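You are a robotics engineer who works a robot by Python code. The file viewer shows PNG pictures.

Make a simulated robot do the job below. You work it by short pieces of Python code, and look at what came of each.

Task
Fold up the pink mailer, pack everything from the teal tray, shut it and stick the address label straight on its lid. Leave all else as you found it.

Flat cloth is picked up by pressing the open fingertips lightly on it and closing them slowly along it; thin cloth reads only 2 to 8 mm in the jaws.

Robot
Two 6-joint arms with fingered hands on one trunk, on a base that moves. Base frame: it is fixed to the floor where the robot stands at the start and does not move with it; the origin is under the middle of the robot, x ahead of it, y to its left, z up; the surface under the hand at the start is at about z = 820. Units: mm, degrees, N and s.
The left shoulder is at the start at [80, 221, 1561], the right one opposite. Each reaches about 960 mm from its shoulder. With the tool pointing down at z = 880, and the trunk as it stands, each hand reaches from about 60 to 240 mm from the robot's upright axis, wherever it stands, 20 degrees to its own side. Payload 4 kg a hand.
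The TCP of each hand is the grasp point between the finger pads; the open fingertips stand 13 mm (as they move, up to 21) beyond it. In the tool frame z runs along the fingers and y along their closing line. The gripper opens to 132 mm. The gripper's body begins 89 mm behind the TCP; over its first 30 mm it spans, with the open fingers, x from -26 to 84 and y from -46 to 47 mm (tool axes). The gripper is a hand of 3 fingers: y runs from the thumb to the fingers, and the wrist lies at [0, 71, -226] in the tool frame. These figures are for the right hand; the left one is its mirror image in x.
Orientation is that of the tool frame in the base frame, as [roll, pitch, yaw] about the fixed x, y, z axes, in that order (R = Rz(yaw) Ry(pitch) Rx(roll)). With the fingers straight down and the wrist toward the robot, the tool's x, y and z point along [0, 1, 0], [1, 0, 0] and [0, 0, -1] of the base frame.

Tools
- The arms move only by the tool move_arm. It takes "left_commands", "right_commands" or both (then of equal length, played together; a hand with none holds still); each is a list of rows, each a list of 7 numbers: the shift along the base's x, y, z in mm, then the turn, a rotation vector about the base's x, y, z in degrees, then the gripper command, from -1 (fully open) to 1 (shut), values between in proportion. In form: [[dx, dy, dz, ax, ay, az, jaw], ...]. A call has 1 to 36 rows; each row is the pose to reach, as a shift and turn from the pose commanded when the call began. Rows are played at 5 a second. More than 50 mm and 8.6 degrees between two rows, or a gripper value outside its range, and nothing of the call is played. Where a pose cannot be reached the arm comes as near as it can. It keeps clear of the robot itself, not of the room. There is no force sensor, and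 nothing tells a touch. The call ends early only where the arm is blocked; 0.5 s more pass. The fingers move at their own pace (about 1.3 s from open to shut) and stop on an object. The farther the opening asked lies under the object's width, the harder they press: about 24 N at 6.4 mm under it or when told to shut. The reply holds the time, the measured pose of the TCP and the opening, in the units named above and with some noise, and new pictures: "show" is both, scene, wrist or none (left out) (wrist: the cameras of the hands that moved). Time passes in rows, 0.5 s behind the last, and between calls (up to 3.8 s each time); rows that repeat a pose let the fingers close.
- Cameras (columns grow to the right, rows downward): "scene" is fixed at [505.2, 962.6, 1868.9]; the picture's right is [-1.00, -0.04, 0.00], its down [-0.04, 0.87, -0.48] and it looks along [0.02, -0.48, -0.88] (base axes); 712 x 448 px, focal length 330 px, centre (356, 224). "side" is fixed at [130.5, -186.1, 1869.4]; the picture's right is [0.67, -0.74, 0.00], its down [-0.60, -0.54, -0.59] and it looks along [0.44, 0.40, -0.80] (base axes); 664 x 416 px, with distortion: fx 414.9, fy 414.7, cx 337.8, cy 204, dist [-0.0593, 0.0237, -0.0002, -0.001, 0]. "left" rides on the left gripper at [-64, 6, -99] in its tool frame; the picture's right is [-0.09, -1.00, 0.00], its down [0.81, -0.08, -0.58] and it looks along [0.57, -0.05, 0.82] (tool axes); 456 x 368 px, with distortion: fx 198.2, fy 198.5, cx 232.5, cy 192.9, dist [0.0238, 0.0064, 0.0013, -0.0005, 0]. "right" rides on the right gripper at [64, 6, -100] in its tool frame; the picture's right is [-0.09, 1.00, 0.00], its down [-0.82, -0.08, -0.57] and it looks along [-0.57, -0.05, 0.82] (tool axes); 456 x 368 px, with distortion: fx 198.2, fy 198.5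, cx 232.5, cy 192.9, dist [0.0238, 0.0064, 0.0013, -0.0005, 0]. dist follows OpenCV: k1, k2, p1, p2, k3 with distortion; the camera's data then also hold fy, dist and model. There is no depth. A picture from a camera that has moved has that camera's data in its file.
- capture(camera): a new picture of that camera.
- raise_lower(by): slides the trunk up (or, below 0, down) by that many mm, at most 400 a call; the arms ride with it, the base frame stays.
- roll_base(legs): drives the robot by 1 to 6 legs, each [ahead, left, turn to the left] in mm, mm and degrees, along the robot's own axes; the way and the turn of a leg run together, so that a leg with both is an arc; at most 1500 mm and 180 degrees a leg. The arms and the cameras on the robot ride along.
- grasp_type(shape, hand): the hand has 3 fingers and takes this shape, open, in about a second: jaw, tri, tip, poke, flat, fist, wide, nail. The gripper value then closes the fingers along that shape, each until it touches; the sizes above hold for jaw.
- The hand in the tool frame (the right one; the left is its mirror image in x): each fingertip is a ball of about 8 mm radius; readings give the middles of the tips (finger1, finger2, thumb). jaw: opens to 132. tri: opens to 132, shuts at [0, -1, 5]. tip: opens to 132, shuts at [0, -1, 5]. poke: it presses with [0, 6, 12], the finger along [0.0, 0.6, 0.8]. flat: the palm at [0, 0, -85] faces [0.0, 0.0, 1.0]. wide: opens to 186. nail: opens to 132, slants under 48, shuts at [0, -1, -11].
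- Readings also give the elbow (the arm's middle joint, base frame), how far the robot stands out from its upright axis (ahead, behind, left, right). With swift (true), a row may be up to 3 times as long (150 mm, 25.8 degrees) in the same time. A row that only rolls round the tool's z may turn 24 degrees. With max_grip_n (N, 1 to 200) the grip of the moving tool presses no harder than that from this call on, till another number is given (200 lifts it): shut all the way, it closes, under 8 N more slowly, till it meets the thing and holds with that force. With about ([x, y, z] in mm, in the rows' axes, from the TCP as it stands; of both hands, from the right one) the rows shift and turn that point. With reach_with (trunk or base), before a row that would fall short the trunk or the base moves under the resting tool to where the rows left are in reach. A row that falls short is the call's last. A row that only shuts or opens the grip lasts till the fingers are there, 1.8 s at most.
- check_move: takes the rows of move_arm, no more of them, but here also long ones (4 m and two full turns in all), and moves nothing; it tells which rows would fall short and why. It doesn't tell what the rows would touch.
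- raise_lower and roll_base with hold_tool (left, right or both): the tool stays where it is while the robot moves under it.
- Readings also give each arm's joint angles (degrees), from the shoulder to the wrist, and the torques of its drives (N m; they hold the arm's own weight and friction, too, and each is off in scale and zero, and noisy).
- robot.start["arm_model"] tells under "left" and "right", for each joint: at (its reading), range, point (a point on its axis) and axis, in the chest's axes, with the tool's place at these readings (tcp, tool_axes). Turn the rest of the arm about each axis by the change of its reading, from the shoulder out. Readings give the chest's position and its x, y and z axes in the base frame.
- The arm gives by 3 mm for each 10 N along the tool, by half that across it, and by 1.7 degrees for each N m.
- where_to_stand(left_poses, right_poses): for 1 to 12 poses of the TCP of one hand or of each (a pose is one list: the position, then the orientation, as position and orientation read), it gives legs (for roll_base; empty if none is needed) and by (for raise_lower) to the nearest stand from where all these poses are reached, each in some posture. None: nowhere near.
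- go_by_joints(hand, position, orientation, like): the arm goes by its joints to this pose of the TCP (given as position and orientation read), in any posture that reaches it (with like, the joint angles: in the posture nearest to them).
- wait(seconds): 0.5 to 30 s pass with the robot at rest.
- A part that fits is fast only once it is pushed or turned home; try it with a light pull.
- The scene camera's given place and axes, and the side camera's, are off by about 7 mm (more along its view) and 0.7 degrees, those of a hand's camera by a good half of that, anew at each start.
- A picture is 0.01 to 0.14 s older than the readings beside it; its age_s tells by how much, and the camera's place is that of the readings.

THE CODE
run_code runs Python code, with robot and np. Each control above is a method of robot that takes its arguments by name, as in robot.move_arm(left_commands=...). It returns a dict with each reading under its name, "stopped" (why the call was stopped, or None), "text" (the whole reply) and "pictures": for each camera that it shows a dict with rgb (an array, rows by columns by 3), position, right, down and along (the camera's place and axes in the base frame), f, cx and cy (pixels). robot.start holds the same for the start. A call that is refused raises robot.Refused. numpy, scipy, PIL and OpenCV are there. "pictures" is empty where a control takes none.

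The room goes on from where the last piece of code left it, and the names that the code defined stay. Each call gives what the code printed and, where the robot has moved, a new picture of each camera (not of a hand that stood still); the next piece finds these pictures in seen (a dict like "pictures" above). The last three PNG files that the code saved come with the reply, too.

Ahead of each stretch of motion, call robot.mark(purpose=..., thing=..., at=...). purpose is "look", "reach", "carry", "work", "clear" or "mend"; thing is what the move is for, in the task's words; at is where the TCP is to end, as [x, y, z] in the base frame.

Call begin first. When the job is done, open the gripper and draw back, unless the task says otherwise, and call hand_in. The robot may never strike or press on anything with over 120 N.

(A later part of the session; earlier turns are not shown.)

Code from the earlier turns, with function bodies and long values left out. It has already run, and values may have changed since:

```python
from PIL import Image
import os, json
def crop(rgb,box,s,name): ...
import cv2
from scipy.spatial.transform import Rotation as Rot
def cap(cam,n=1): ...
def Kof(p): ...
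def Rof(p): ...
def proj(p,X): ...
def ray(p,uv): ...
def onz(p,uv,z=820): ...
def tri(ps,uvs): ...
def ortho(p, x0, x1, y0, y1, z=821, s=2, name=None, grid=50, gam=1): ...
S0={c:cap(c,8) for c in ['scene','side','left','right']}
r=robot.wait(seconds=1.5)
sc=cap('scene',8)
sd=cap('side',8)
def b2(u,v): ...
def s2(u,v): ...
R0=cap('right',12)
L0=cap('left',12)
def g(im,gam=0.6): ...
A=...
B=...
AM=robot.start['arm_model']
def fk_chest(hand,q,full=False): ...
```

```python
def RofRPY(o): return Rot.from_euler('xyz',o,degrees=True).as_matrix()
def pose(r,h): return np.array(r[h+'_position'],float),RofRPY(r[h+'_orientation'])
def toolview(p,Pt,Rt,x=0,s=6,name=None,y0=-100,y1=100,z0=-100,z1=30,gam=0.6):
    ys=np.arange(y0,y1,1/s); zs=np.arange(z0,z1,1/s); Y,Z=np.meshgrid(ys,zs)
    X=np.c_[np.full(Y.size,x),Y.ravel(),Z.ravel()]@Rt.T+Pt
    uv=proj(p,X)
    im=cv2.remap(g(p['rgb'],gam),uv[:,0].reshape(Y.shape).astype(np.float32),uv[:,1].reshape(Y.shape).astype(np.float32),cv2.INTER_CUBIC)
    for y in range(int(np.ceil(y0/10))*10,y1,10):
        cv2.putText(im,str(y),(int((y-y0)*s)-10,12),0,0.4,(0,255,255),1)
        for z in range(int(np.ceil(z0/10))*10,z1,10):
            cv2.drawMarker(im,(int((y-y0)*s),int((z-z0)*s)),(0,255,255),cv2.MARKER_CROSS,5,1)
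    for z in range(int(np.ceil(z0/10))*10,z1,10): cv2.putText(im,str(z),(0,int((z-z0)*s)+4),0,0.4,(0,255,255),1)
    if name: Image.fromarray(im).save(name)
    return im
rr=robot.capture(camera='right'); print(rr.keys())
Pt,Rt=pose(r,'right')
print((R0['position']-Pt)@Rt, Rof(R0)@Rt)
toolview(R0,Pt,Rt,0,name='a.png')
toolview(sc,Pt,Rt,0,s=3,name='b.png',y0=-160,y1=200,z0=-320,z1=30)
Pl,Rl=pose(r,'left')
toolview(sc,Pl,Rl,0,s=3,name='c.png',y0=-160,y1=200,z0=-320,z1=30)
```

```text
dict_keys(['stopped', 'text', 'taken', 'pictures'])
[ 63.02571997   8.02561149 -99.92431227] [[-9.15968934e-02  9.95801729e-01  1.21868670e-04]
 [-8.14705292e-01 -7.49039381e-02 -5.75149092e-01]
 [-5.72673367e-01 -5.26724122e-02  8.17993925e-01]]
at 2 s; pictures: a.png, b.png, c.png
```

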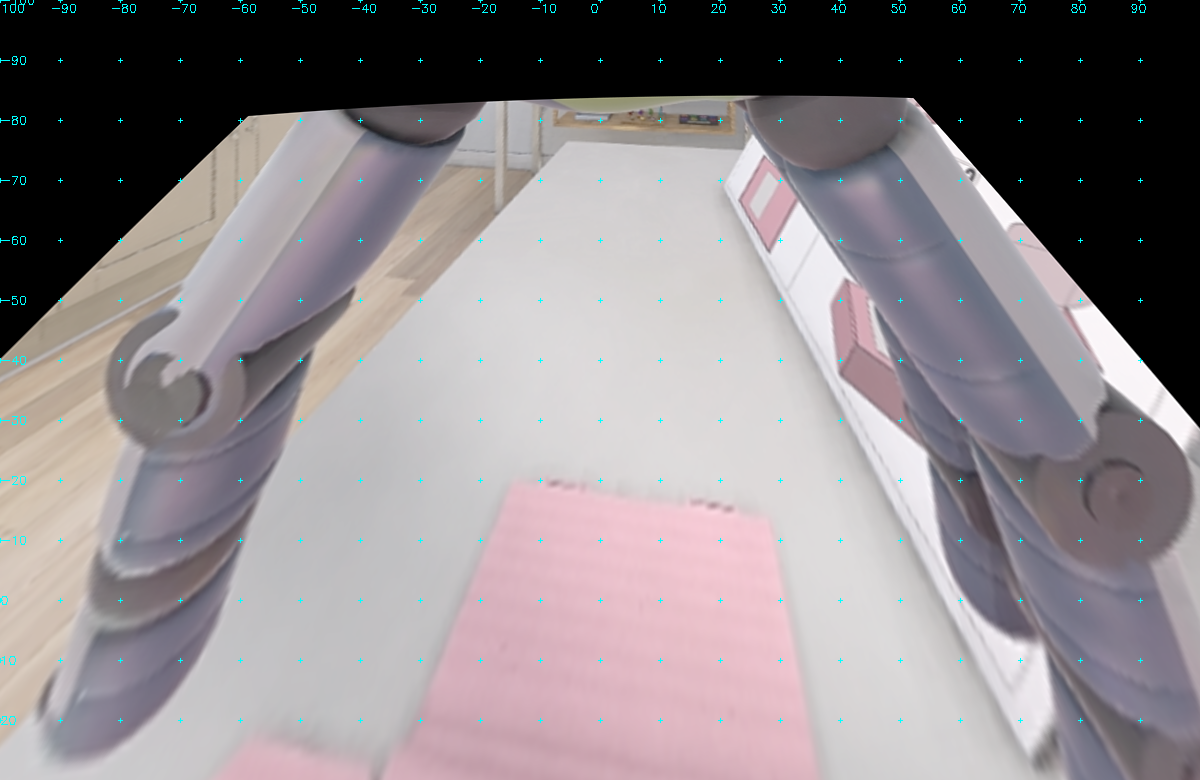

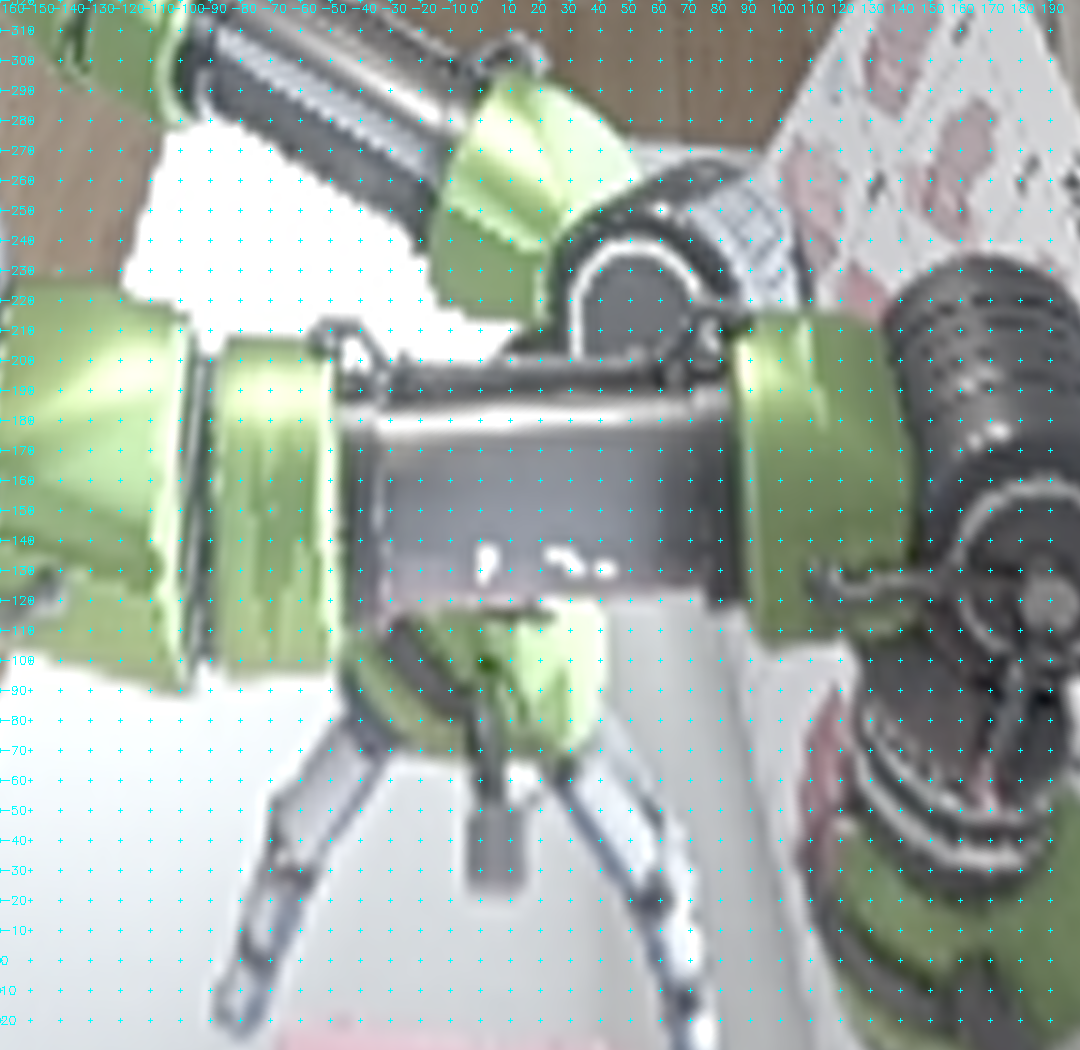

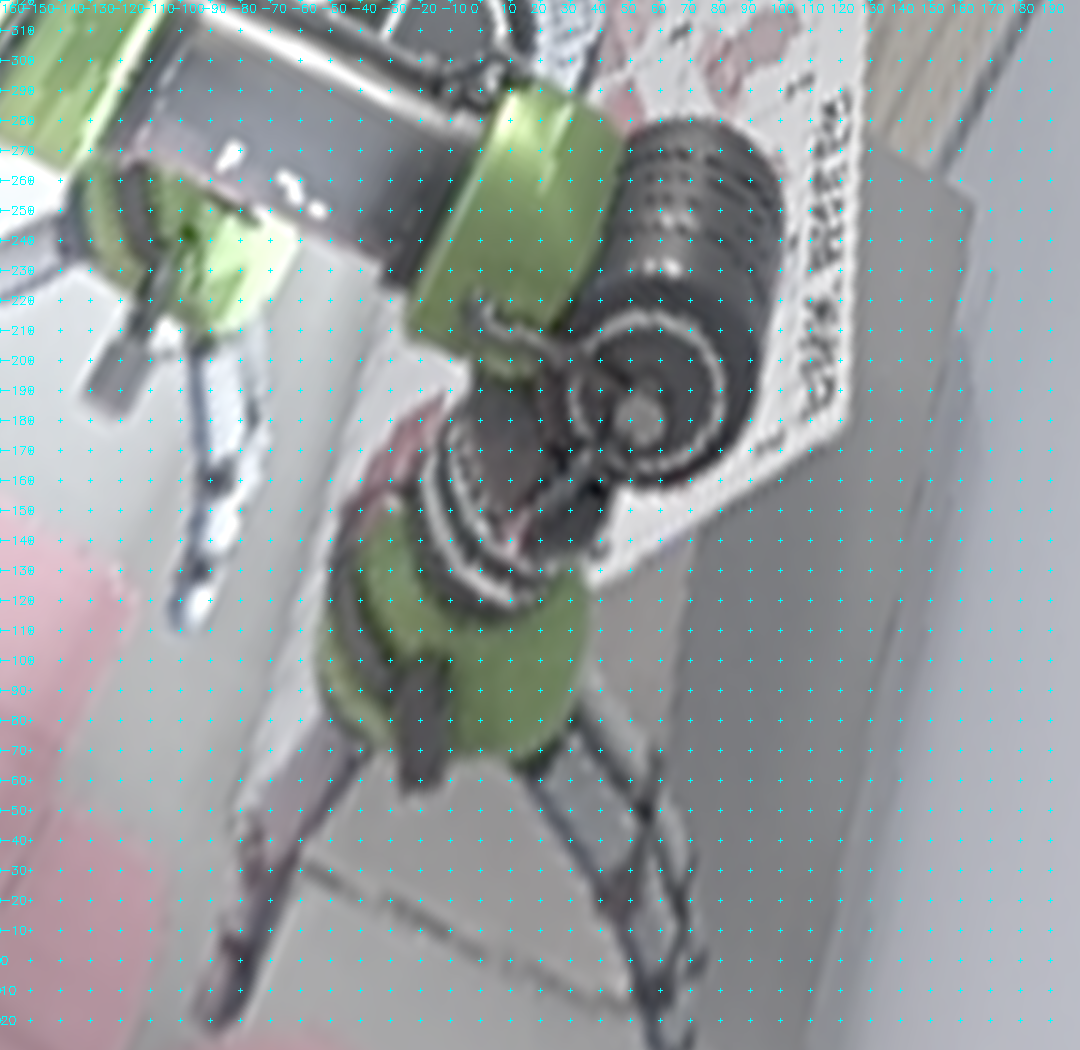

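```python
def unit(v): v=np.array(v,float); return v/np.linalg.norm(v)
def Rz(a): return Rot.from_euler('z',a,degrees=True).as_matrix()
def Rx(a): return Rot.from_euler('x',a,degrees=True).as_matrix()
def Ry(a): return Rot.from_euler('y',a,degrees=True).as_matrix()
def Rzy(z,y):
    z=unit(z); y=np.array(y,float); y=unit(y-z*(y@z)); return np.c_[np.cross(y,z),y,z]
ARM={}
for h in ['left','right']:
    P0,Rt0,pts=fk_chest(h,[0]*7,True)
    ARM[h]=dict(sh=pts[1],R0=Rt0,wr=Rt0.T@(pts[5]-P0))
    # joint axes at zero
    ax=[]
    for i in range(7):
        q=np.zeros(7); q[i]=10
        ax.append(np.zeros(3) if i==2 else np.round(Rot.from_matrix(fk_chest(h,q)[1]@Rt0.T).as_rotvec(degrees=True)/10))
    ARM[h]['ax']=np.array(ax); print(h,ARM[h])
LIM=np.array(AM['left']['range'])
E0=np.array([39.3,-375.0]); F0=np.array([-36.8,-342.2])   # upper arm, forearm (x,z) at zero
def ik(h,P,Rt,chest,head):
    A=ARM[h]; Rc=Rz(head); Pc=Rc.T@(np.array(P,float)-chest); Rl=Rc.T@Rt
    W=Pc+Rl@A['wr']; d=W-A['sh']; sols=[]
    l1=np.linalg.norm(E0); l2=np.linalg.norm(F0)
    for flip in (1,):
        yaw=np.degrees(np.arctan2(d[1],d[0])); rr_=np.hypot(d[0],d[1]); D=np.hypot(rr_,d[2])
        c=(D*D-l1*l1-l2*l2)/(2*l1*l2)
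        if abs(c)>1: return []
        gam=np.degrees(np.arccos(c)); aE=np.degrees(np.arctan2(E0[0],-E0[1])); aF=np.degrees(np.arctan2(F0[0],-F0[1]))
        q4=gam+aE-aF
        q2=np.degrees(np.arctan2(rr_,-d[2])-np.arctan2(l2*np.sin(np.radians(gam)),l1+l2*np.cos(np.radians(gam))))-aE
        q1=yaw*A['ax'][0][2]
        R3=Rz(yaw)@Ry(-(q2+q4)); M=R3.T@Rl@A['R0'].T
        e=Rot.from_matrix(M).as_euler('ZYZ',degrees=True)
        for a,b,c_ in (e,(e[0]+180,-e[1],e[2]+180)):
            w=lambda t:(t+180)%360-180
            q=np.array([q1,q2,0,q4,w(a*A['ax'][4][2]),b*A['ax'][5][1],w(c_*A['ax'][6][2])])
            m=np.minimum(q-LIM[:,0],LIM[:,1]-q); m[2]=99; m[3]=min(q[3]-13,147-q[3])
            sols.append((m.min(),q))
    return sorted(sols,key=lambda s:-s[0])
for h in ['left','right']:
    print(ik(h,*pose(r,h),np.array(r['chest position']),0), r[h+'_joint angles'])
BOX=dict(c=np.array([503.,228.,820.]),yaw=5.5)
def B(p): return BOX['c']+Rz(BOX['yaw'])@np.array(p,float)
def BR(R): return Rz(BOX['yaw'])@R
def fmt(s): return ' | '.join('m%4.0f %s'%(m,np.round(q[[0,1,3,4,5,6]]).astype(int)) for m,q in s if m>-15) if s else 'far'
for chest in [np.array([6,200,1561.]),np.array([6,200,1400.])]:
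  print('chest',chest)
  for h,s in [('left',1),('right',-1)]:
    for n,p,z,y in [('side fing out',(0,s*255,5),(0,0,-1),(0,s,0)),('side fing in',(0,s*255,5),(0,0,-1),(0,-s,0)),
        ('top fing out',(0,s*100,130),(.3,0,-1),(0,s,0)),('top fing in',(0,s*100,130),(.3,0,-1),(0,-s,0)),
        ('ear fing out',(115,s*170,5),(0,0,-1),(0,s,0)),('ear fing in',(115,s*170,5),(0,0,-1),(0,-s,0)),
        ('front thumb near',(-130,s*60,5),(0.1,0,-1),(1,0,0)),('front fing near',(-130,s*60,5),(0.1,0,-1),(-1,0,0)),
        ('hold',(0,s*50,13),(0.2,-s*.5,-1),(0,s,0)),('hold2',(0,s*50,13),(0.5,-s*.5,-1),(1,0,0)),
        ('horiz side th near',(0,s*170,50),(0,-s,-0.7),(1,0,0)),('horiz side fi near',(0,s*170,50),(0,-s,-0.7),(-1,0,0))]:
        print(h,n.ljust(20),fmt(ik(h,B(p),BR(Rzy(z,y)),chest,5.5)))
```

```text
left {'sh': array([ 74.6, 219.4,   0.6]), 'R0': array([[ 1.60455824e-04,  7.63920533e-01,  6.45322560e-01],
       [ 1.00000033e+00, -8.35928872e-04,  6.68798481e-04],
       [ 1.06175312e-03,  6.45322943e-01, -7.63920019e-01]]), 'wr': array([-1.10817077e-02,  7.07449246e+01, -2.25569073e+02]), 'ax': array([[-0., -0.,  1.],
       [-0., -1., -0.],
       [ 0.,  0.,  0.],
       [-0., -1., -0.],
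       [-0., -0.,  1.],
       [-0., -1., -0.],
       [-0., -0.,  1.]])}
right {'sh': array([ 7.46114968e+01, -2.22273373e+02,  2.00063054e-01]), 'R0': array([[ 6.54110529e-05,  7.63913834e-01,  6.45343763e-01],
       [ 1.00000003e+00, -6.09067576e-04,  6.25113935e-04],
       [ 8.74308779e-04,  6.45343152e-01, -7.63913828e-01]]), 'wr': array([ 5.39103239e-02,  7.06983416e+01, -2.25595993e+02]), 'ax': array([[ 0.,  0., -1.],
       [-0., -1., -0.],
       [ 0.,  0.,  0.],
       [-0., -1., -0.],
       [ 0.,  0., -1.],
       [-0., -1., -0.],
       [ 0.,  0., -1.]])}
[(np.float64(11.487496924657194), array([   0.15148114,   37.5377209 ,    0.        ,   54.28491202,
          0.13137769, -103.51250308,   -0.12737665])), (np.float64(-15.868622313695369), array([ 1.51481141e-01,  3.75377209e+01,  0.00000000e+00,  5.42849120e+01,
       -1.79868622e+02,  1.03512503e+02,  1.79872623e+02]))] [0.0, 36.7, 0.0, 56.6, 0.0, -104.6, -0.1]
[(np.float64(0.6955341520578457), array([ -31.99312842,   42.33285029,    0.        ,   37.85525882,
         21.95524145, -114.30446585,   34.9399166 ])), (np.float64(0.6955341520578457), array([ -31.99312842,   42.33285029,    0.        ,   37.85525882,
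       -158.04475855,  114.30446585, -145.0600834 ]))] [-32.0, 41.2, 0.0, 40.8, 22.1, -115.7, 35.6]
chest [   6.  200. 1561.]
left side fing out        m  34 [ 12  13  56  40 -81  68] | m  24 [  12   13   56 -140   81 -112]
left side fing in         m  36 [ -7  12  58 -41 -79 -71] | m  25 [ -7  12  58 139  79 109]
left top fing out         m  42 [-11  -3  96  38 -73  90] | m  22 [ -11   -3   96 -142   73  -90]
left top fing in          m  16 [-30   5  87 -43 -99 -58] | m  16 [-30   5  87 137  99 122]
left ear fing out         far
left ear fing in          far
left front thumb near     m  11 [ -28    4   69   16 -104   27] | m  -0 [ -28    4   69 -164  104 -153]
left front fing near      m  53 [ -42  -13   84  -45  -43 -112] | m  29 [-42 -13  84 135  43  68]
left hold                 m  37 [ -4  11  50  73 -72  53] | m  37 [  -4   11   50 -107   72 -127]
left hold2                m  32 [-12   9  61  29 -83   1] | m  -7 [ -12    9   61 -151   83 -179]
left horiz side th near   far
left horiz side fi near   m  41 [  18    7   54 -103   55  -42] | m  34 [ 18   7  54  77 -55 138]
right side fing out        m  31 [ 16  15  54  39 -84  64] | m  23 [  16   15   54 -141   84 -116]
right side fing in         m  39 [ -2  12  58 -42 -76 -75] | m  26 [ -2  12  58 138  76 105]
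right top fing out         m  39 [ -5  -4  97  40 -76  85] | m  24 [  -5   -4   97 -140   76  -95]
right top fing in          m  18 [-26   2  90 -43 -97 -62] | m  18 [-26   2  90 137  97 118]
right ear fing out         far
right ear fing in          far
right front thumb near     m   9 [ -23    2   72   13 -106   23] | m  -3 [ -23    2   72 -167  106 -157]
right front fing near      m  50 [ -35  -16   87  -42  -39 -119] | m  26 [-35 -16  87 138  39  61]
right hold                 m  37 [  2  11  50  71 -76  52] | m  37 [   2   11   50 -109   76 -128]
right hold2                m  30 [ -7   8  62  27 -85  -3] | m  -5 [  -7    8   62 -153   85  177]
right horiz side th near   far
right horiz side fi near   m  38 [  23   10   51 -104   59  -44] | m  36 [ 23  10  51  76 -59 136]
chest [   6.  200. 1400.]
left side fing out        m  11 [  12    7   91   41 -104   87] | m  11 [  12    7   91 -139  104  -93]
left side fing in         m  13 [  -7    7   92  -41 -102  -90] | m  13 [ -7   7  92 139 102  90]
left top fing out         m  21 [-11   2 118  36 -94 106] | m  20 [ -11    2  118 -144   94  -74]
left top fing in          m  -3 [ -30    9  110  -49 -118  -78] | m  -3 [-30   9 110 131 118 102]
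left ear fing out         m  24 [  0  25  67  40 -91  91] | m  24 [   0   25   67 -140   91  -89]
left ear fing in          m  16 [-15  29  61 -39 -99 -78] | m  16 [-15  29  61 141  99 102]
left front thumb near     
left front fing near      m  31 [ -42  -18  116  -32  -64 -133] | m  16 [-42 -18 116 148  64  47]
left hold                 m  32 [ -4   1  91  66 -83  83] | m  32 [  -4    1   91 -114   83  -97]
left hold2                m   7 [ -12    3   95   30 -108   15] | m   7 [ -12    3   95 -150  108 -165]
left horiz side th near   
left horiz side fi near   m  44 [  18   -2   94 -120   66   -9] | m   1 [ 18  -2  94  60 -66 171]
right side fing out        m   8 [  16    9   90   40 -107   83] | m   8 [  16    9   90 -140  107  -97]
right side fing in         m  16 [ -2   6  93 -41 -99 -94] | m  16 [ -2   6  93 139  99  86]
right top fing out         m  18 [ -5   1 119  39 -97 102] | m  18 [  -5    1  119 -141   97  -78]
right top fing in          m  -0 [ -26    6  113  -48 -115  -81] | m  -0 [-26   6 113 132 115  99]
right ear fing out         m  21 [  4  25  66  40 -94  88] | m  21 [   4   25   66 -140   94  -92]
right ear fing in          m  18 [-11  27  64 -40 -97 -82] | m  18 [-11  27  64 140  97  98]
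right front thumb near     
right front fing near      m  29 [ -35  -21  118  -29  -60 -139] | m  13 [-35 -21 118 151  60  41]
right hold                 m  27 [  2   1  91  67 -88  81] | m  27 [   2    1   91 -113   88  -99]
right hold2                m   4 [  -7    2   97   29 -111   11] | m   3 [  -7    2   97 -151  111 -169]
right horiz side th near   
right horiz side fi near   m  44 [  23    0   92 -118   71  -12] | m   4 [ 23   0  92  62 -71 168]
at 2 s; pictures: none, as the robot has not moved
```

```python
def planeview(p,O,ea,eb,a0,a1,b0,b1,s=4,name=None,grid=20,gam=1,col=(0,255,255),enh=False):
    # picture right = +ea, picture up = +eb
    A_,B_=np.meshgrid(np.arange(a0,a1,1/s),np.arange(b1,b0,-1/s))
    uv=proj(p,O+A_.reshape(-1,1)*ea+B_.reshape(-1,1)*eb)
    im=cv2.remap(p['rgb'],uv[:,0].reshape(A_.shape).astype(np.float32),uv[:,1].reshape(A_.shape).astype(np.float32),cv2.INTER_CUBIC)
    if gam!=1: im=g(im,gam)
    if enh:
        f=im.astype(np.float32); im=np.clip(f+1.5*(f-cv2.GaussianBlur(f,(0,0),4*s)),0,255).astype(np.uint8)
    im=np.ascontiguousarray(im)
    if grid:
        As=np.arange(np.ceil(a0/grid)*grid,a1,grid); Bs=np.arange(np.ceil(b0/grid)*grid,b1,grid)
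        for a in As:
            cv2.putText(im,str(int(a)),(int((a-a0)*s)-12,12),0,0.38,col,1)
            for b in Bs: cv2.drawMarker(im,(int(round((a-a0)*s)),int(round((b1-b)*s))),col,cv2.MARKER_CROSS,5,1)
        for b in Bs: cv2.putText(im,str(int(b)),(0,int((b1-b)*s)+4),0,0.38,col,1)
    if name: Image.fromarray(im).save(name)
    return im
def boxview(p,u0,u1,v0,v1,w=2,**k):
    # columns are labelled with -v (to the right), rows with u
    R=Rz(BOX['yaw']); return planeview(p,B((0,0,w)),-R[:,1],R[:,0],-v1,-v0,u0,u1,**k)
boxview(R0,-170,300,-290,0,s=3,name='a.png',enh=True)
boxview(L0,40,390,-130,220,s=4,name='b.png',enh=True)
boxview(sd,-170,200,-100,300,s=3.5,name='c.png',enh=True,col=(0,0,255))
```

```text
at 2 s; pictures: a.png, b.png, c.png
```

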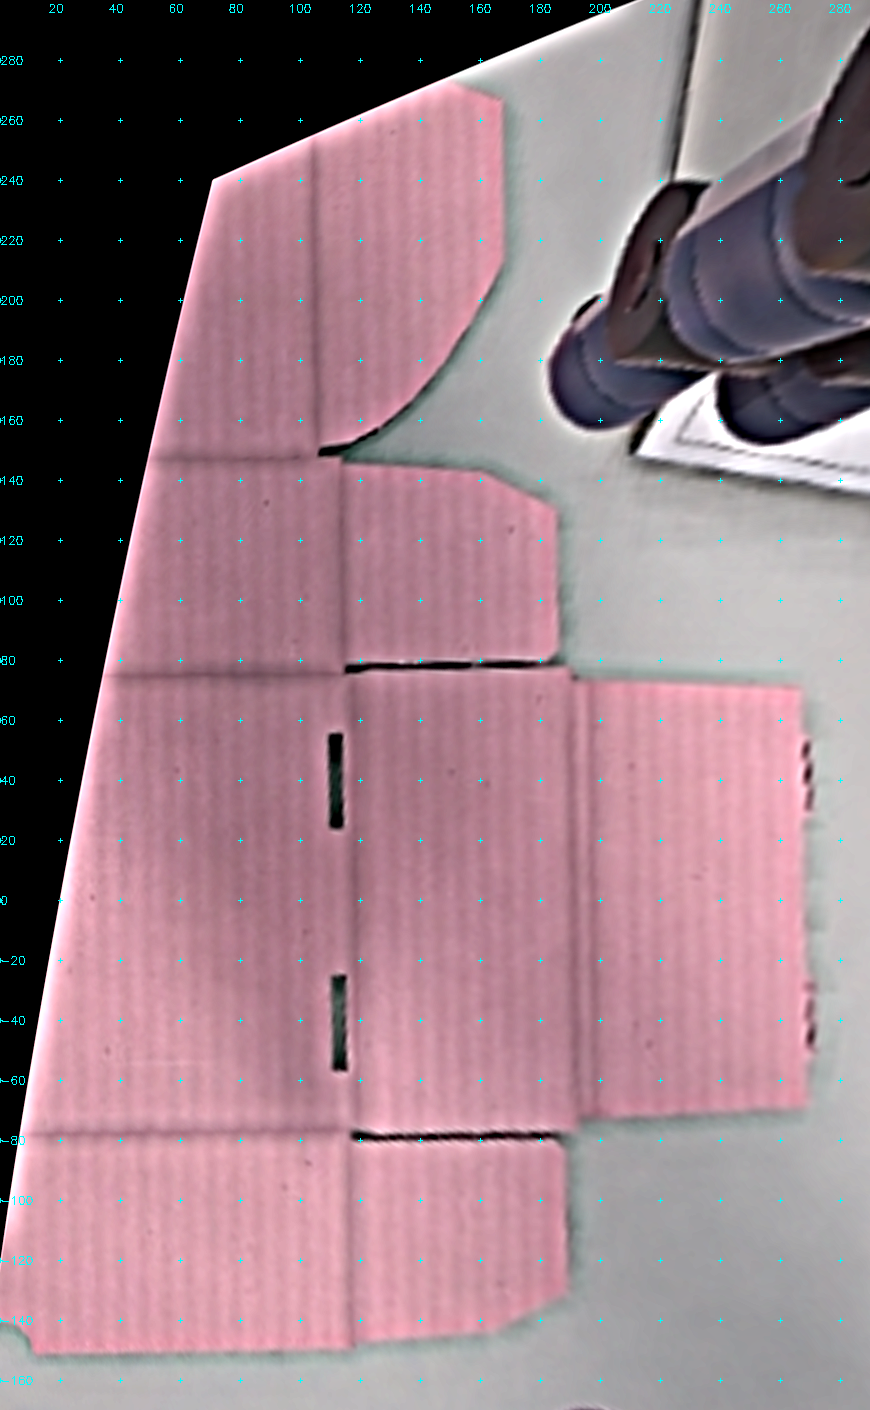

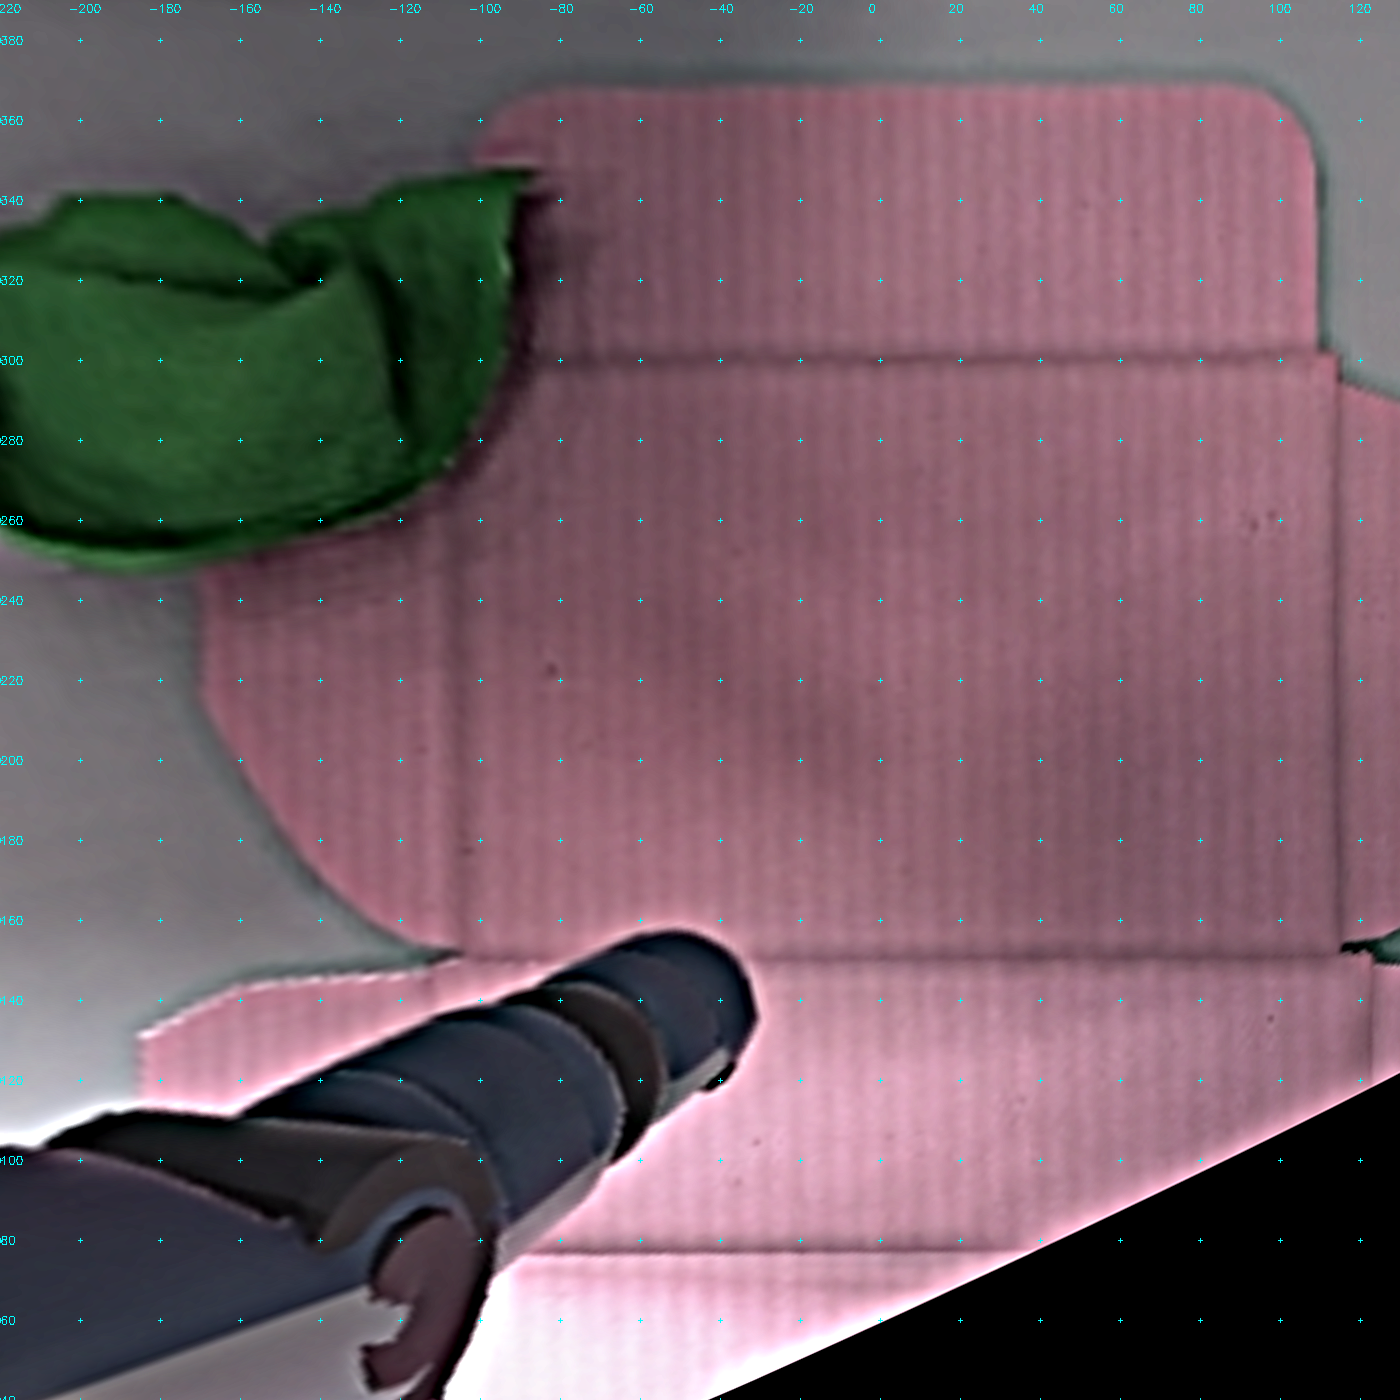

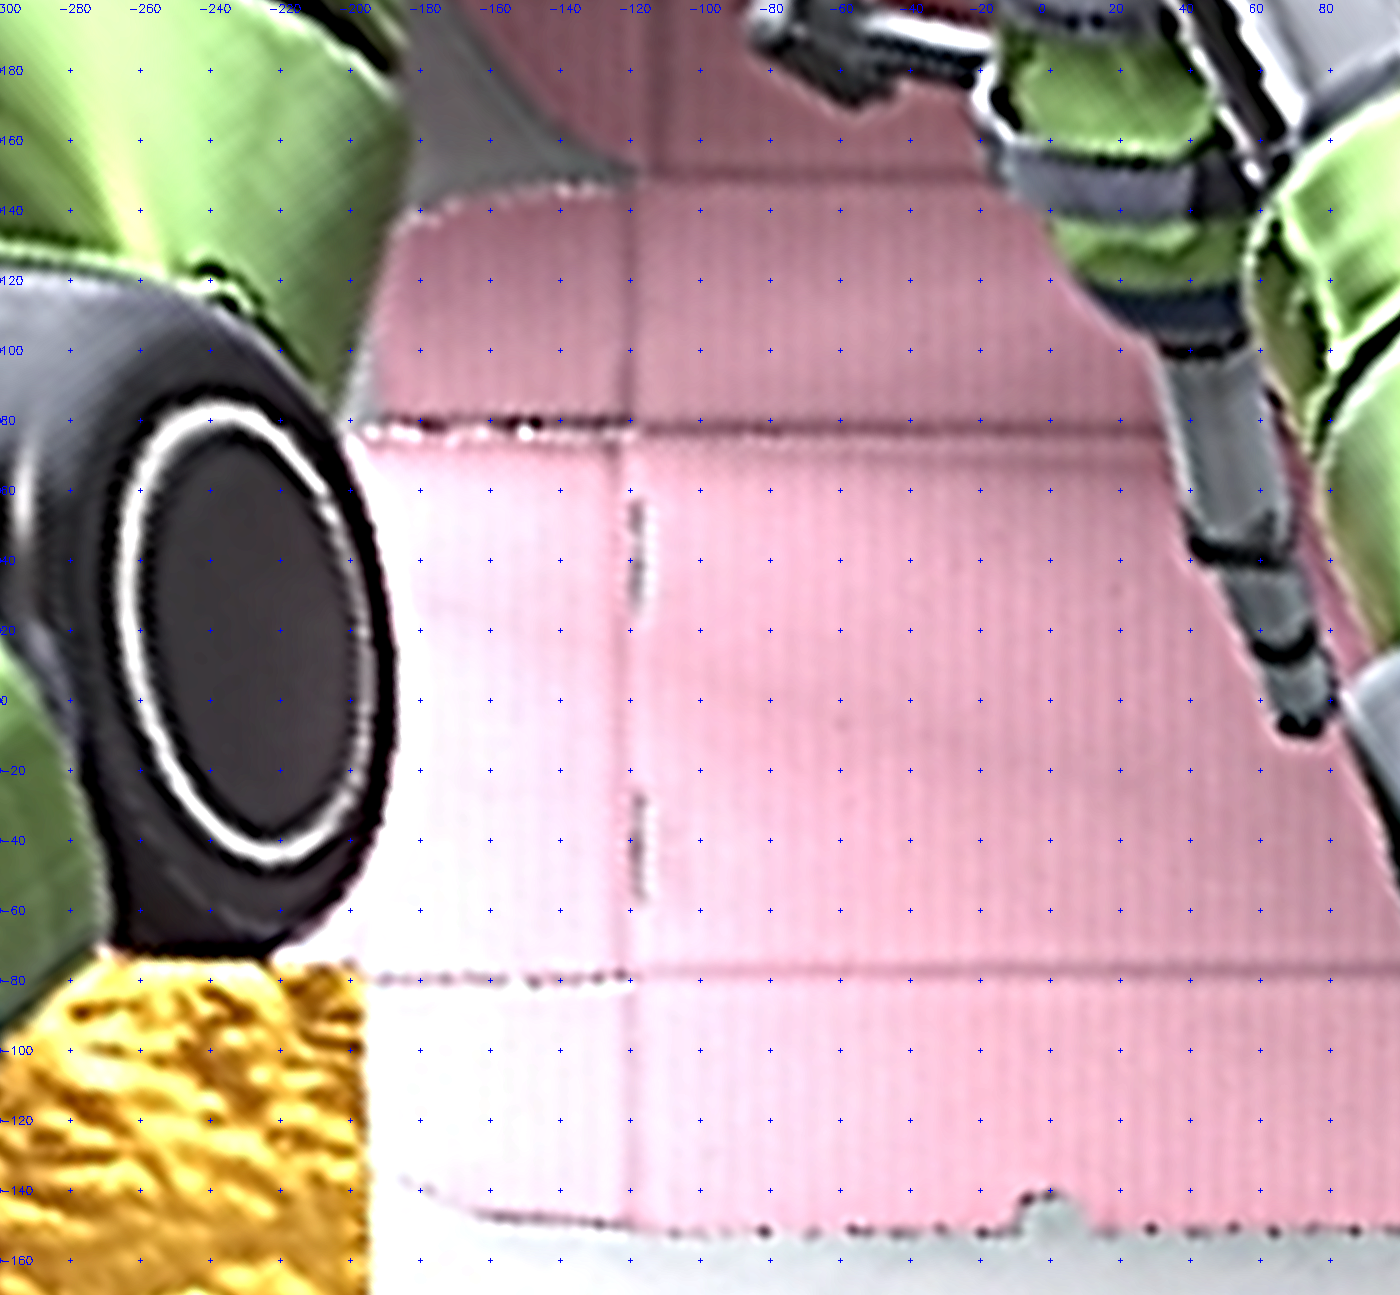

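```python
from scipy.spatial.transform import Slerp
from scipy.interpolate import PchipInterpolator, CubicSpline
from scipy.optimize import least_squares
BOX['c']=B((0,2,0))
LAST=r; CMD={}; JAW={'left':-1.,'right':-1.}; LOG=[]
def sync(hs=('left','right')):
    for h in hs: CMD[h]=pose(LAST,h)
sync()
def jaw(mm,full=132.): return float(np.clip(1-2*mm/full,-1,1))
def chestnow():
    return np.array(LAST['chest position'],float), float(LAST['robot x, y, heading'][2])
def toB(P): return Rz(BOX['yaw']).T@(np.array(P,float)-BOX['c'])
def tips(h,r=None):
    r=r or LAST; P,R=pose(r,h); return np.array(r[h+'_fingertips'])@R.T+P
def rep(hs=('left','right')):
    r=LAST; print('t',r['t'],'stopped',r['stopped'],'chest',r['chest position'])
    for h in hs:
        P,R=pose(r,h); e=Rot.from_matrix(R@CMD[h][1].T).as_rotvec(degrees=True)
        print(h,'tcpB',np.round(toB(P),1),'err',np.round(Rz(BOX['yaw']).T@(P-CMD[h][0]),1),np.round(e,1),'open',r[h+'_opening'],r[h+'_shape'])
        print('   tips tool',r[h+'_fingertips'],'\n   tips box',[list(np.round(toB(t),1)) for t in tips(h)])
        print('   q',r[h+'_joint angles'],'tau',r[h+'_joint torques'])
np.set_printoptions(suppress=True,precision=2,linewidth=160,legacy='1.25')
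def plan(h,wps,v=170,w=36,smooth=True,start=None,ease=True,n=None):
    """wps: (P,R,jaw or None). Returns rows of absolute poses at 5 Hz."""
    P0,R0_,j0=start if start else (CMD[h][0],CMD[h][1],JAW[h])
    Ps=[P0];Rs=[R0_];Js=[j0];T=[0]
    for wp in wps:
        P,R,j=wp[:3]; R=Rs[-1] if R is None else R; j=Js[-1] if j is None else j
        vv=wp[3] if len(wp)>3 else v
        dt=max(np.linalg.norm(P-Ps[-1])/vv,Rot.from_matrix(R@Rs[-1].T).magnitude()*180/np.pi/w,abs(j-Js[-1])*0.65,0.02)
        Ps.append(np.array(P,float));Rs.append(R);Js.append(j);T.append(T[-1]+dt)
    T=np.array(T);Ps=np.array(Ps)
    fp=PchipInterpolator(T,Ps) if smooth and len(T)>2 else (lambda t:np.stack([np.interp(t,T,Ps[:,i]) for i in range(3)],-1))
    sl=Slerp(T,Rot.from_matrix(Rs))
    N=n or max(1,int(np.ceil(T[-1]/0.2))+(1 if ease and T[-1]>0.4 else 0))
    while True:
        wts=np.ones(N)
        if ease and N>=4: wts[0]=wts[-1]=0.5
        t=np.clip(np.cumsum(wts)/wts.sum()*T[-1],0,T[-1])
        out=[(p,R,float(j)) for p,R,j in zip(fp(t),sl(t).as_matrix(),np.interp(t,T,Js))]
        seq=[(P0,R0_,j0)]+out
        if all(np.linalg.norm(a[0]-b[0])<48 and Rot.from_matrix(a[1]@b[1].T).magnitude()<np.radians(8.4) for a,b in zip(seq,seq[1:])): return out
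        N+=1
def rows(h,seq):
    P0,R0_=CMD[h]
    return [[*map(float,np.round(P-P0,2)),*map(float,np.round(Rot.from_matrix(R@R0_.T).as_rotvec(degrees=True),3)),float(np.clip(j,-1,1))] for P,R,j in seq]
def track(h,seq,chest=None,head=None,q0=None,every=0):
    c,hd=chestnow(); chest=c if chest is None else chest; head=hd if head is None else head
    q=np.array(LAST[h+'_joint angles'] if q0 is None else q0,float); worst=99; jump=0
    for i,(P,R,j) in enumerate(seq):
        s=ik(h,P,R,chest,head)
        if not s: print(h,'row',i,'too far'); worst=-99; continue
        cand=[]
        for m,qq in s:
            qq=qq.copy()
            for k in (4,6): qq[k]+=360*np.round((q[k]-qq[k])/360)
            cand.append((np.abs(qq-q).sum(),qq))
        qn=min(cand,key=lambda a:a[0])[1]; jump=max(jump,np.abs(qn-q).max()); q=qn
        m=np.minimum(q-LIM[:,0],LIM[:,1]-q); m[2]=99; m[3]=min(q[3]-13,147-q[3]); worst=min(worst,m.min())
        if every and (i%every==0 or i==len(seq)-1): print(h,i,np.round(q[[0,1,3,4,5,6]]),'m',round(m.min()))
    print(h,len(seq),'rows, margin',round(worst,1),'max step',round(jump,1),'end',np.round(q[[0,1,3,4,5,6]]))
    return q
def play(left=None,right=None,**k):
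    global LAST
    seqs={h:list(s) for h,s in (('left',left),('right',right)) if s}
    N=max(len(s) for s in seqs.values())
    for h in seqs: seqs[h]+= [seqs[h][-1]]*(N-len(seqs[h]))
    for i in range(0,N,36):
        a={h+'_commands':rows(h,s[i:i+36]) for h,s in seqs.items()}
        LAST=robot.move_arm(**a,**k); LOG.append(LAST)
        for h,s in seqs.items():
            e=s[i:i+36][-1]; CMD[h]=(e[0].copy(),e[1].copy()); JAW[h]=e[2]
        if LAST['stopped']:
            print('STOPPED',LAST['stopped']); print(LAST['text']); sync(list(seqs)); break
    return LAST
def post(s,tilt_out=0,lean=0,yaw=0):
    """box-frame attitude. yaw: 0 thumb near, 90 fingers in, 180 fingers near, -90 fingers out; tilt_out: hand leans to its own side; lean: toward the robot"""
    R=Rzy((0,0,-1),Rz(-s*yaw)@np.array([1.,0,0]))
    return Rx(-s*tilt_out)@Ry(-lean)@R
def mark(p,t,P): robot.mark(purpose=p,thing=t,at=[float(round(x)) for x in P])
ch=np.array([56,199,1400.])
for tilt in (20,30,40):
    for yaw in (140,160,180):
        print('R hold',tilt,yaw,fmt(ik('right',B((-10,-70,13)),BR(post(-1,tilt,0,yaw)),ch,5.5)))
for tilt in (0,20): print('L flap',tilt,fmt(ik('left',B((220,150,5)),BR(post(1,tilt,0,90)),ch,5.5)))
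print('L front',fmt(ik('left',B((-130,40,5)),BR(post(1,0,0,180)),ch,5.5)))
for tilt in (15,30,45):
    for yaw in (0,160,180):
        print('L ears',tilt,yaw,fmt(ik('left',B((0,160,45)),BR(post(1,tilt,0,yaw)),ch,5.5)))
def c2(u,v): return (250+u/6-0.5,100+v/6-0.5)
print(tri([sc,L0],[c2(160,668),(200+125/4.5-.5,782/4.5-.5)]),tri([sc,L0],[c2(142,935),(200+128/4.5-.5,1103/4.5-.5)]))
```

```text
R hold 20 140 m  36 [ -19   -8  111  -17  -76 -115] | m   1 [-19  -8 111 163  76  65]
R hold 20 160 m  35 [ -16  -11  112   -7  -64 -136] | m  -9 [-16 -11 112 173  64  44]
R hold 20 180 m  10 [ -12  -13  112    8  -56 -162] | m  -8 [ -12  -13  112 -172   56   18]
R hold 30 140 m  36 [ -12  -10  111   -5  -71 -119] | m -11 [-12 -10 111 175  71  61]
R hold 30 160 m  30 [  -9  -13  111    6  -60 -142] | m -10 [  -9  -13  111 -174   60   38]
R hold 30 180 m   8 [  -5  -14  110 -156   53   10] | m   2 [  -5  -14  110   24  -53 -170]
R hold 40 140 m  38 [  -6  -11  109    8  -67 -125] | m  -8 [  -6  -11  109 -172   67   55]
R hold 40 160 m  23 [  -3  -13  109   21  -57 -149] | m   5 [  -3  -13  109 -159   57   31]
R hold 40 180 m  23 [   1  -14  106 -141   52    1] | m  -7 [   1  -14  106   39  -52 -179]
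L flap 0 m  23 [-14  43  36 -39 -91 -72] | m  23 [-14  43  36 141  91 108]
L flap 20 m  27 [ -7  38  48 -20 -88 -82] | m   4 [ -7  38  48 160  88  98]
L front m  29 [ -48  -19  118  -30  -72 -130] | m  14 [-48 -19 118 150  72  50]
L ears 15 0 
L ears 15 160 m  24 [  -7  -10  117   -5  -70 -148] | m -11 [ -7 -10 117 175  70  32]
L ears 15 180 m  -1 [  -2  -12  117   11  -65 -173] | m  -5 [  -2  -12  117 -169   65    7]
L ears 30 0 
L ears 30 160 m  17 [   4  -11  115   14  -67 -155] | m  -2 [   4  -11  115 -166   67   25]
L ears 30 180 m  15 [   8  -12  114 -149   64   -1] | m  -7 [  8 -12 114  31 -64 179]
L ears 45 0 
L ears 45 160 m  18 [  13  -10  109 -146   67   18] | m  10 [  13  -10  109   34  -67 -162]
L ears 45 180 m  34 [  16  -10  107 -130   66   -8] | m  -0 [ 16 -10 107  50 -66 172]
(array([832.56, 343.21, 825.57]), [array([-1.2, -0.5]), array([2.4, 0.7])]) (array([811.38, 525.  , 832.58]), [array([-1.2, -0.3]), array([1.7, 0.4])])
at 2 s; pictures: none, as the robot has not moved
```

```python
mark('reach','pink mailer',B((220,150,200)))
LAST=robot.roll_base(legs=[[56,196,5.5]]); sync(); print(LAST['text'])
```

```text
t: 4.0
left_position: [748.7, 495.2, 1031.0]
left_orientation: [151.4, 0.1, 95.7]
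left_opening: 132.0
left_shape: jaw
left_fingertips: [[-11.6, 74.4, 4.5], [12.3, 73.4, 5.2], [-0.2, -75.2, 4.2]]
left_joint angles: [0.0, 36.7, 0.0, 56.7, 0.0, -104.6, 0.0]
left_joint torques: [-1.52, 20.0, -1.5, 6.46, -0.02, 0.09, -0.13]
left_elbow: [358.9, 454.5, 1285.4]
right_position: [563.2, 356.2, 991.6]
right_orientation: [-179.9, 0.2, 95.8]
right_opening: 132.4
right_shape: jaw
right_fingertips: [[11.4, 74.1, 5.1], [-13.0, 74.2, 5.3], [-0.1, -75.0, 3.8]]
right_joint angles: [-31.9, 41.2, 0.0, 41.0, 22.1, -115.8, 35.6]
right_joint torques: [-0.4, 22.74, 0.8, 6.32, 0.21, -0.38, 0.04]
right_elbow: [365.0, 156.8, 1302.4]
trunk travel left (down, up): [-814.0, 26.0]
robot x, y, heading: [44.7, 202.9, 5.7]
stands out: [807.0, 290.0, 293.0, 319.0]
chest position: [50.6, 202.4, 1561.2]
chest axes: [[0.995, 0.0994, -0.0033], [-0.0994, 0.995, -0.0006], [0.0032, 0.0009, 1.0]]
at 4 s; pictures: scene, right, left, side
```

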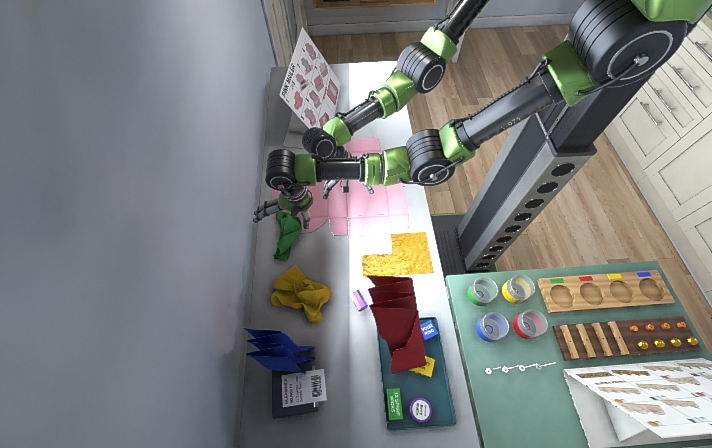

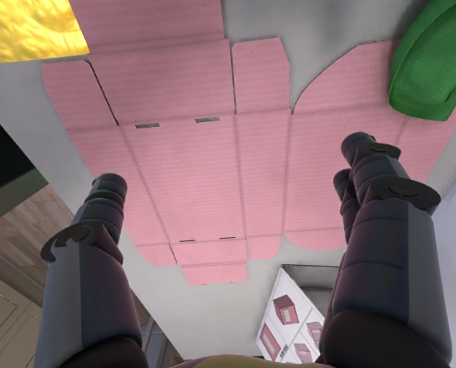

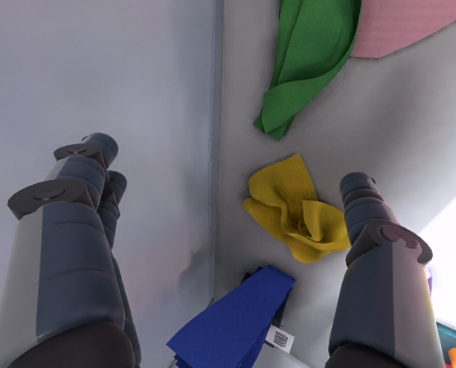

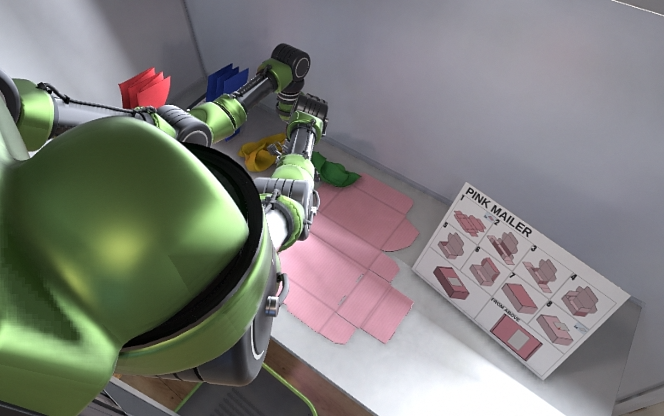

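```python
VIEWS=[]
def snap(cams=('left','right'),n=6,tag=''):
    out={}
    for c in cams:
        p=cap(c,n); p['cam']=c; p['tag']=tag; out[c]=p; VIEWS.append(p)
    return out
for c,p in (('left',L0),('right',R0),('scene',sc),('side',sd)): p['cam']=c; p['tag']='flat'; VIEWS.append(p)
V1=snap(('left','right','side'),8,'flat')
RH=BR(post(-1,30,0,160)); LF=BR(post(1,0,0,90))
sr=plan('right',[(B((10,0,190)),BR(post(-1,12,8,70)),-0.4),(B((-15,-65,200)),RH,jaw(50))],w=38)
sl=plan('left',[(B((200,195,215)),BR(post(1,0,15,45)),None),(B((205,160,230)),BR(post(1,0,8,90)),None)],w=30)
track('right',sr,every=4); track('left',sl,every=4)
print(robot.check_move(right_commands=rows('right',sr),left_commands=rows('left',sl+[sl[-1]]*(len(sr)-len(sl))))['text'])
```

```text
right 0 [ -32.   40.   42.   20. -117.   32.] m -2
right 4 [ -32.   24.   72.    0. -129.   -1.] m -14
right 8 [ -31.   12.   91.  -18. -125.  -37.] m -10
right 12 [ -29.    2.  104.  -26. -109.  -66.] m 6
right 16 [-22.  -7. 113. -21. -87. -93.] m 28
right 20 [ -13.  -12.  116.   -4.  -68. -126.] m 31
right 22 [  -9.  -12.  115.    6.  -64. -141.] m 31
right 23 rows, margin -14.6 max step 9.9 end [  -9.  -12.  115.    6.  -64. -141.]
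left 0 [  -0.   37.   56.   -1. -105.   -2.] m 10
left 4 [  -5.   32.   64.  -14. -113.  -22.] m 2
left 8 [ -10.   32.   64.  -28. -113.  -41.] m 2
left 12 [ -13.   31.   66.  -36. -107.  -62.] m 8
left 16 [ -15.   31.   67.  -41. -100.  -79.] m 15
left 17 rows, margin 0.7 max step 5.2 end [ -15.   31.   67.  -41. -100.  -79.]
left hand would fall short: row 6, 7, 8, 9, 10, 11, 12, 13, 14, 15, 16, 17, 18, 19, 20, 21, 22, 23 (row 6: the arm would meet the other arm; short by 4.0 mm and 2.0 degrees; no clear posture reaches the last pose from here; it does with the base 0.0 mm ahead and -100.0 to the left; it does with the tool turned by [-30.0, -3.0, -4.0] degrees about the base axes; with reach_with the robot looks for a place from which the rows are in reach)
right hand would fall short: row 1, 2, 3, 4, 5, 6, 7, 8, 9, 10, 11, 12, 13, 14, 15, 16, 17, 18, 19, 20, 21, 22, 23 (row 1: joint 5 at its end (1 is at the shoulder); short by 9.0 mm and 3.0 degrees; another posture of the arm reaches the last pose; with reach_with the robot looks for a place from which the rows are in reach)
left fingertips at the last pose, as now bent (base frame): [[686.0, 332.0, 1044.0], [709.0, 334.0, 1047.0], [683.0, 481.0, 1047.0]]
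right fingertips at the last pose, as now bent (base frame): [[418.0, 169.0, 1024.0], [424.0, 190.0, 1035.0], [564.0, 148.0, 1005.0]]
at 4 s; pictures: scene, side
```

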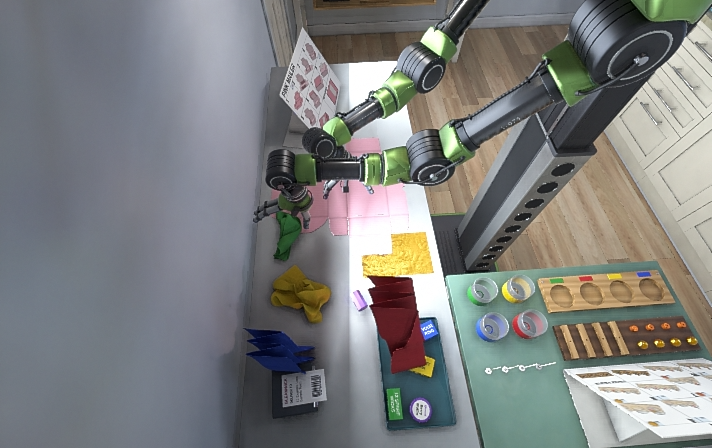

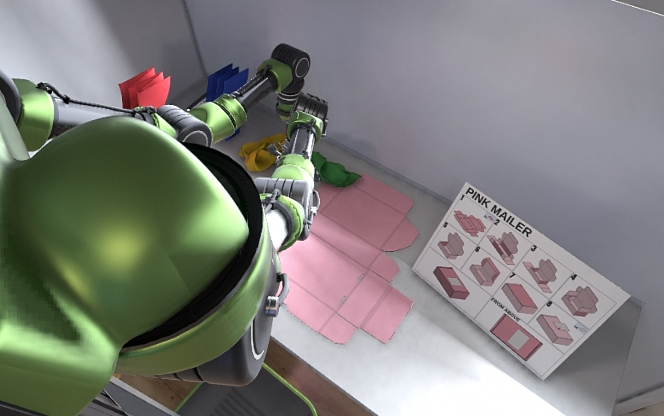

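```python
def fkw(h,q,chest=None,head=None):
    c,hd=chestnow(); chest=c if chest is None else chest; head=hd if head is None else head
    P,R=fk_chest(h,q); R=Rot.from_matrix(R).as_matrix(); return chest+Rz(head)@P,Rz(head)@R
def qnear(h,P,R,q,chest=None,head=None):
    c,hd=chestnow(); s=ik(h,P,R,c if chest is None else chest,hd if head is None else head)
    cand=[]
    for m,qq in s:
        qq=qq.copy()
        if np.sign(qq[5])==np.sign(q[5]): cand.append(qq)
    return cand[0]
def jvia(h,P,R,j=None,k=6,start=None,lift=0):
    """waypoints along a joint-space line to (P,R)"""
    P0,R0_,j0=start if start else (CMD[h][0],CMD[h][1],JAW[h]); j=j0 if j is None else j
    qq=np.array(LAST[h+'_joint angles']); qa=qnear(h,P0,R0_,qq); qb=qnear(h,P,R,qq); out=[]
    for t in np.arange(1,k)/k:
        p,r_=fkw(h,qa+(qb-qa)*t); out.append((p+[0,0,lift*np.sin(np.pi*t)],r_,j0+(j-j0)*t))
    return out+[(np.array(P,float),R,j)]
def chk(left=None,right=None):
    seqs={h:list(s) for h,s in (('left',left),('right',right)) if s}
    N=max(len(s) for s in seqs.values())
    for h in seqs: seqs[h]+= [seqs[h][-1]]*(N-len(seqs[h]))
    idx=np.unique(np.round(np.linspace(0,N-1,min(N,36))).astype(int))
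    t=robot.check_move(**{h+'_commands':rows(h,[s[i] for i in idx]) for h,s in seqs.items()})['text']
    ok='fall short' not in t
    print('check:','ok' if ok else t); return ok
wr=jvia('right',B((-15,-65,200)),RH,jaw(50),lift=25); print([np.round(toB(w_[0])) for w_ in wr])
sr=plan('right',wr,w=38)
wl=jvia('left',B((205,160,230)),BR(post(1,0,8,90))); print([np.round(toB(w_[0])) for w_ in wl])
sl=plan('left',wl,n=len(sr))
track('right',sr); track('left',sl)
if chk(sl,sr):
    mark('reach','pink mailer',B((205,160,230))); play(sl,sr); rep()
```

```text
[array([102., 130., 163.]), array([107., 124., 177.]), array([ 88., 101., 194.]), array([ 52.,  60., 202.]), array([ 14.,   4., 200.]), array([-15., -65., 200.])]
[array([269., 219., 214.]), array([264., 200., 215.]), array([253., 183., 217.]), array([239., 171., 219.]), array([223., 164., 223.]), array([205., 160., 230.])]
right 25 rows, margin 1.6 max step 7.7 end [  -9.  -12.  115.    6.  -64. -141.]
left 25 rows, margin 11.6 max step 3.4 end [ -15.   31.   67.  -41. -100.  -79.]
check: ok
t 10.4 stopped None chest [48.4, 201.1, 1561.1]
left tcpB [203.2 157.7 230.9] err [-1.8 -2.3  0.9] [ 0.1 -0.1  0.2] open 132.0 jaw
   tips tool [[-11.6, 74.4, 4.5], [12.3, 73.4, 5.2], [-0.2, -75.2, 4.2]] 
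   tips box [[192.7, 83.2, 224.7], [216.4, 84.3, 227.4], [203.4, 232.9, 226.8]]
   q [-15.4, 30.5, 0.0, 68.8, -41.4, -100.8, -79.2] tau [-1.39, 19.04, -1.49, 6.63, -0.55, 0.14, -0.12]
right tcpB [-17.4 -67.2 201.5] err [-2.4 -2.2  1.5] [-0.4 -0.  -0.1] open 49.6 jaw
   tips tool [[11.8, 33.0, 5.2], [-12.0, 32.9, 5.4], [0.2, -34.1, 4.4]] 
   tips box [[-52.5, -64.4, 197.1], [-44.2, -44.9, 207.9], [14.5, -75.4, 191.8]]
   q [-9.2, -12.8, 0.0, 116.4, 5.4, -64.7, -141.1] tau [-0.2, 5.69, 0.32, 7.71, 0.23, 0.58, 0.11]
at 10 s; pictures: scene, right, left, side
```

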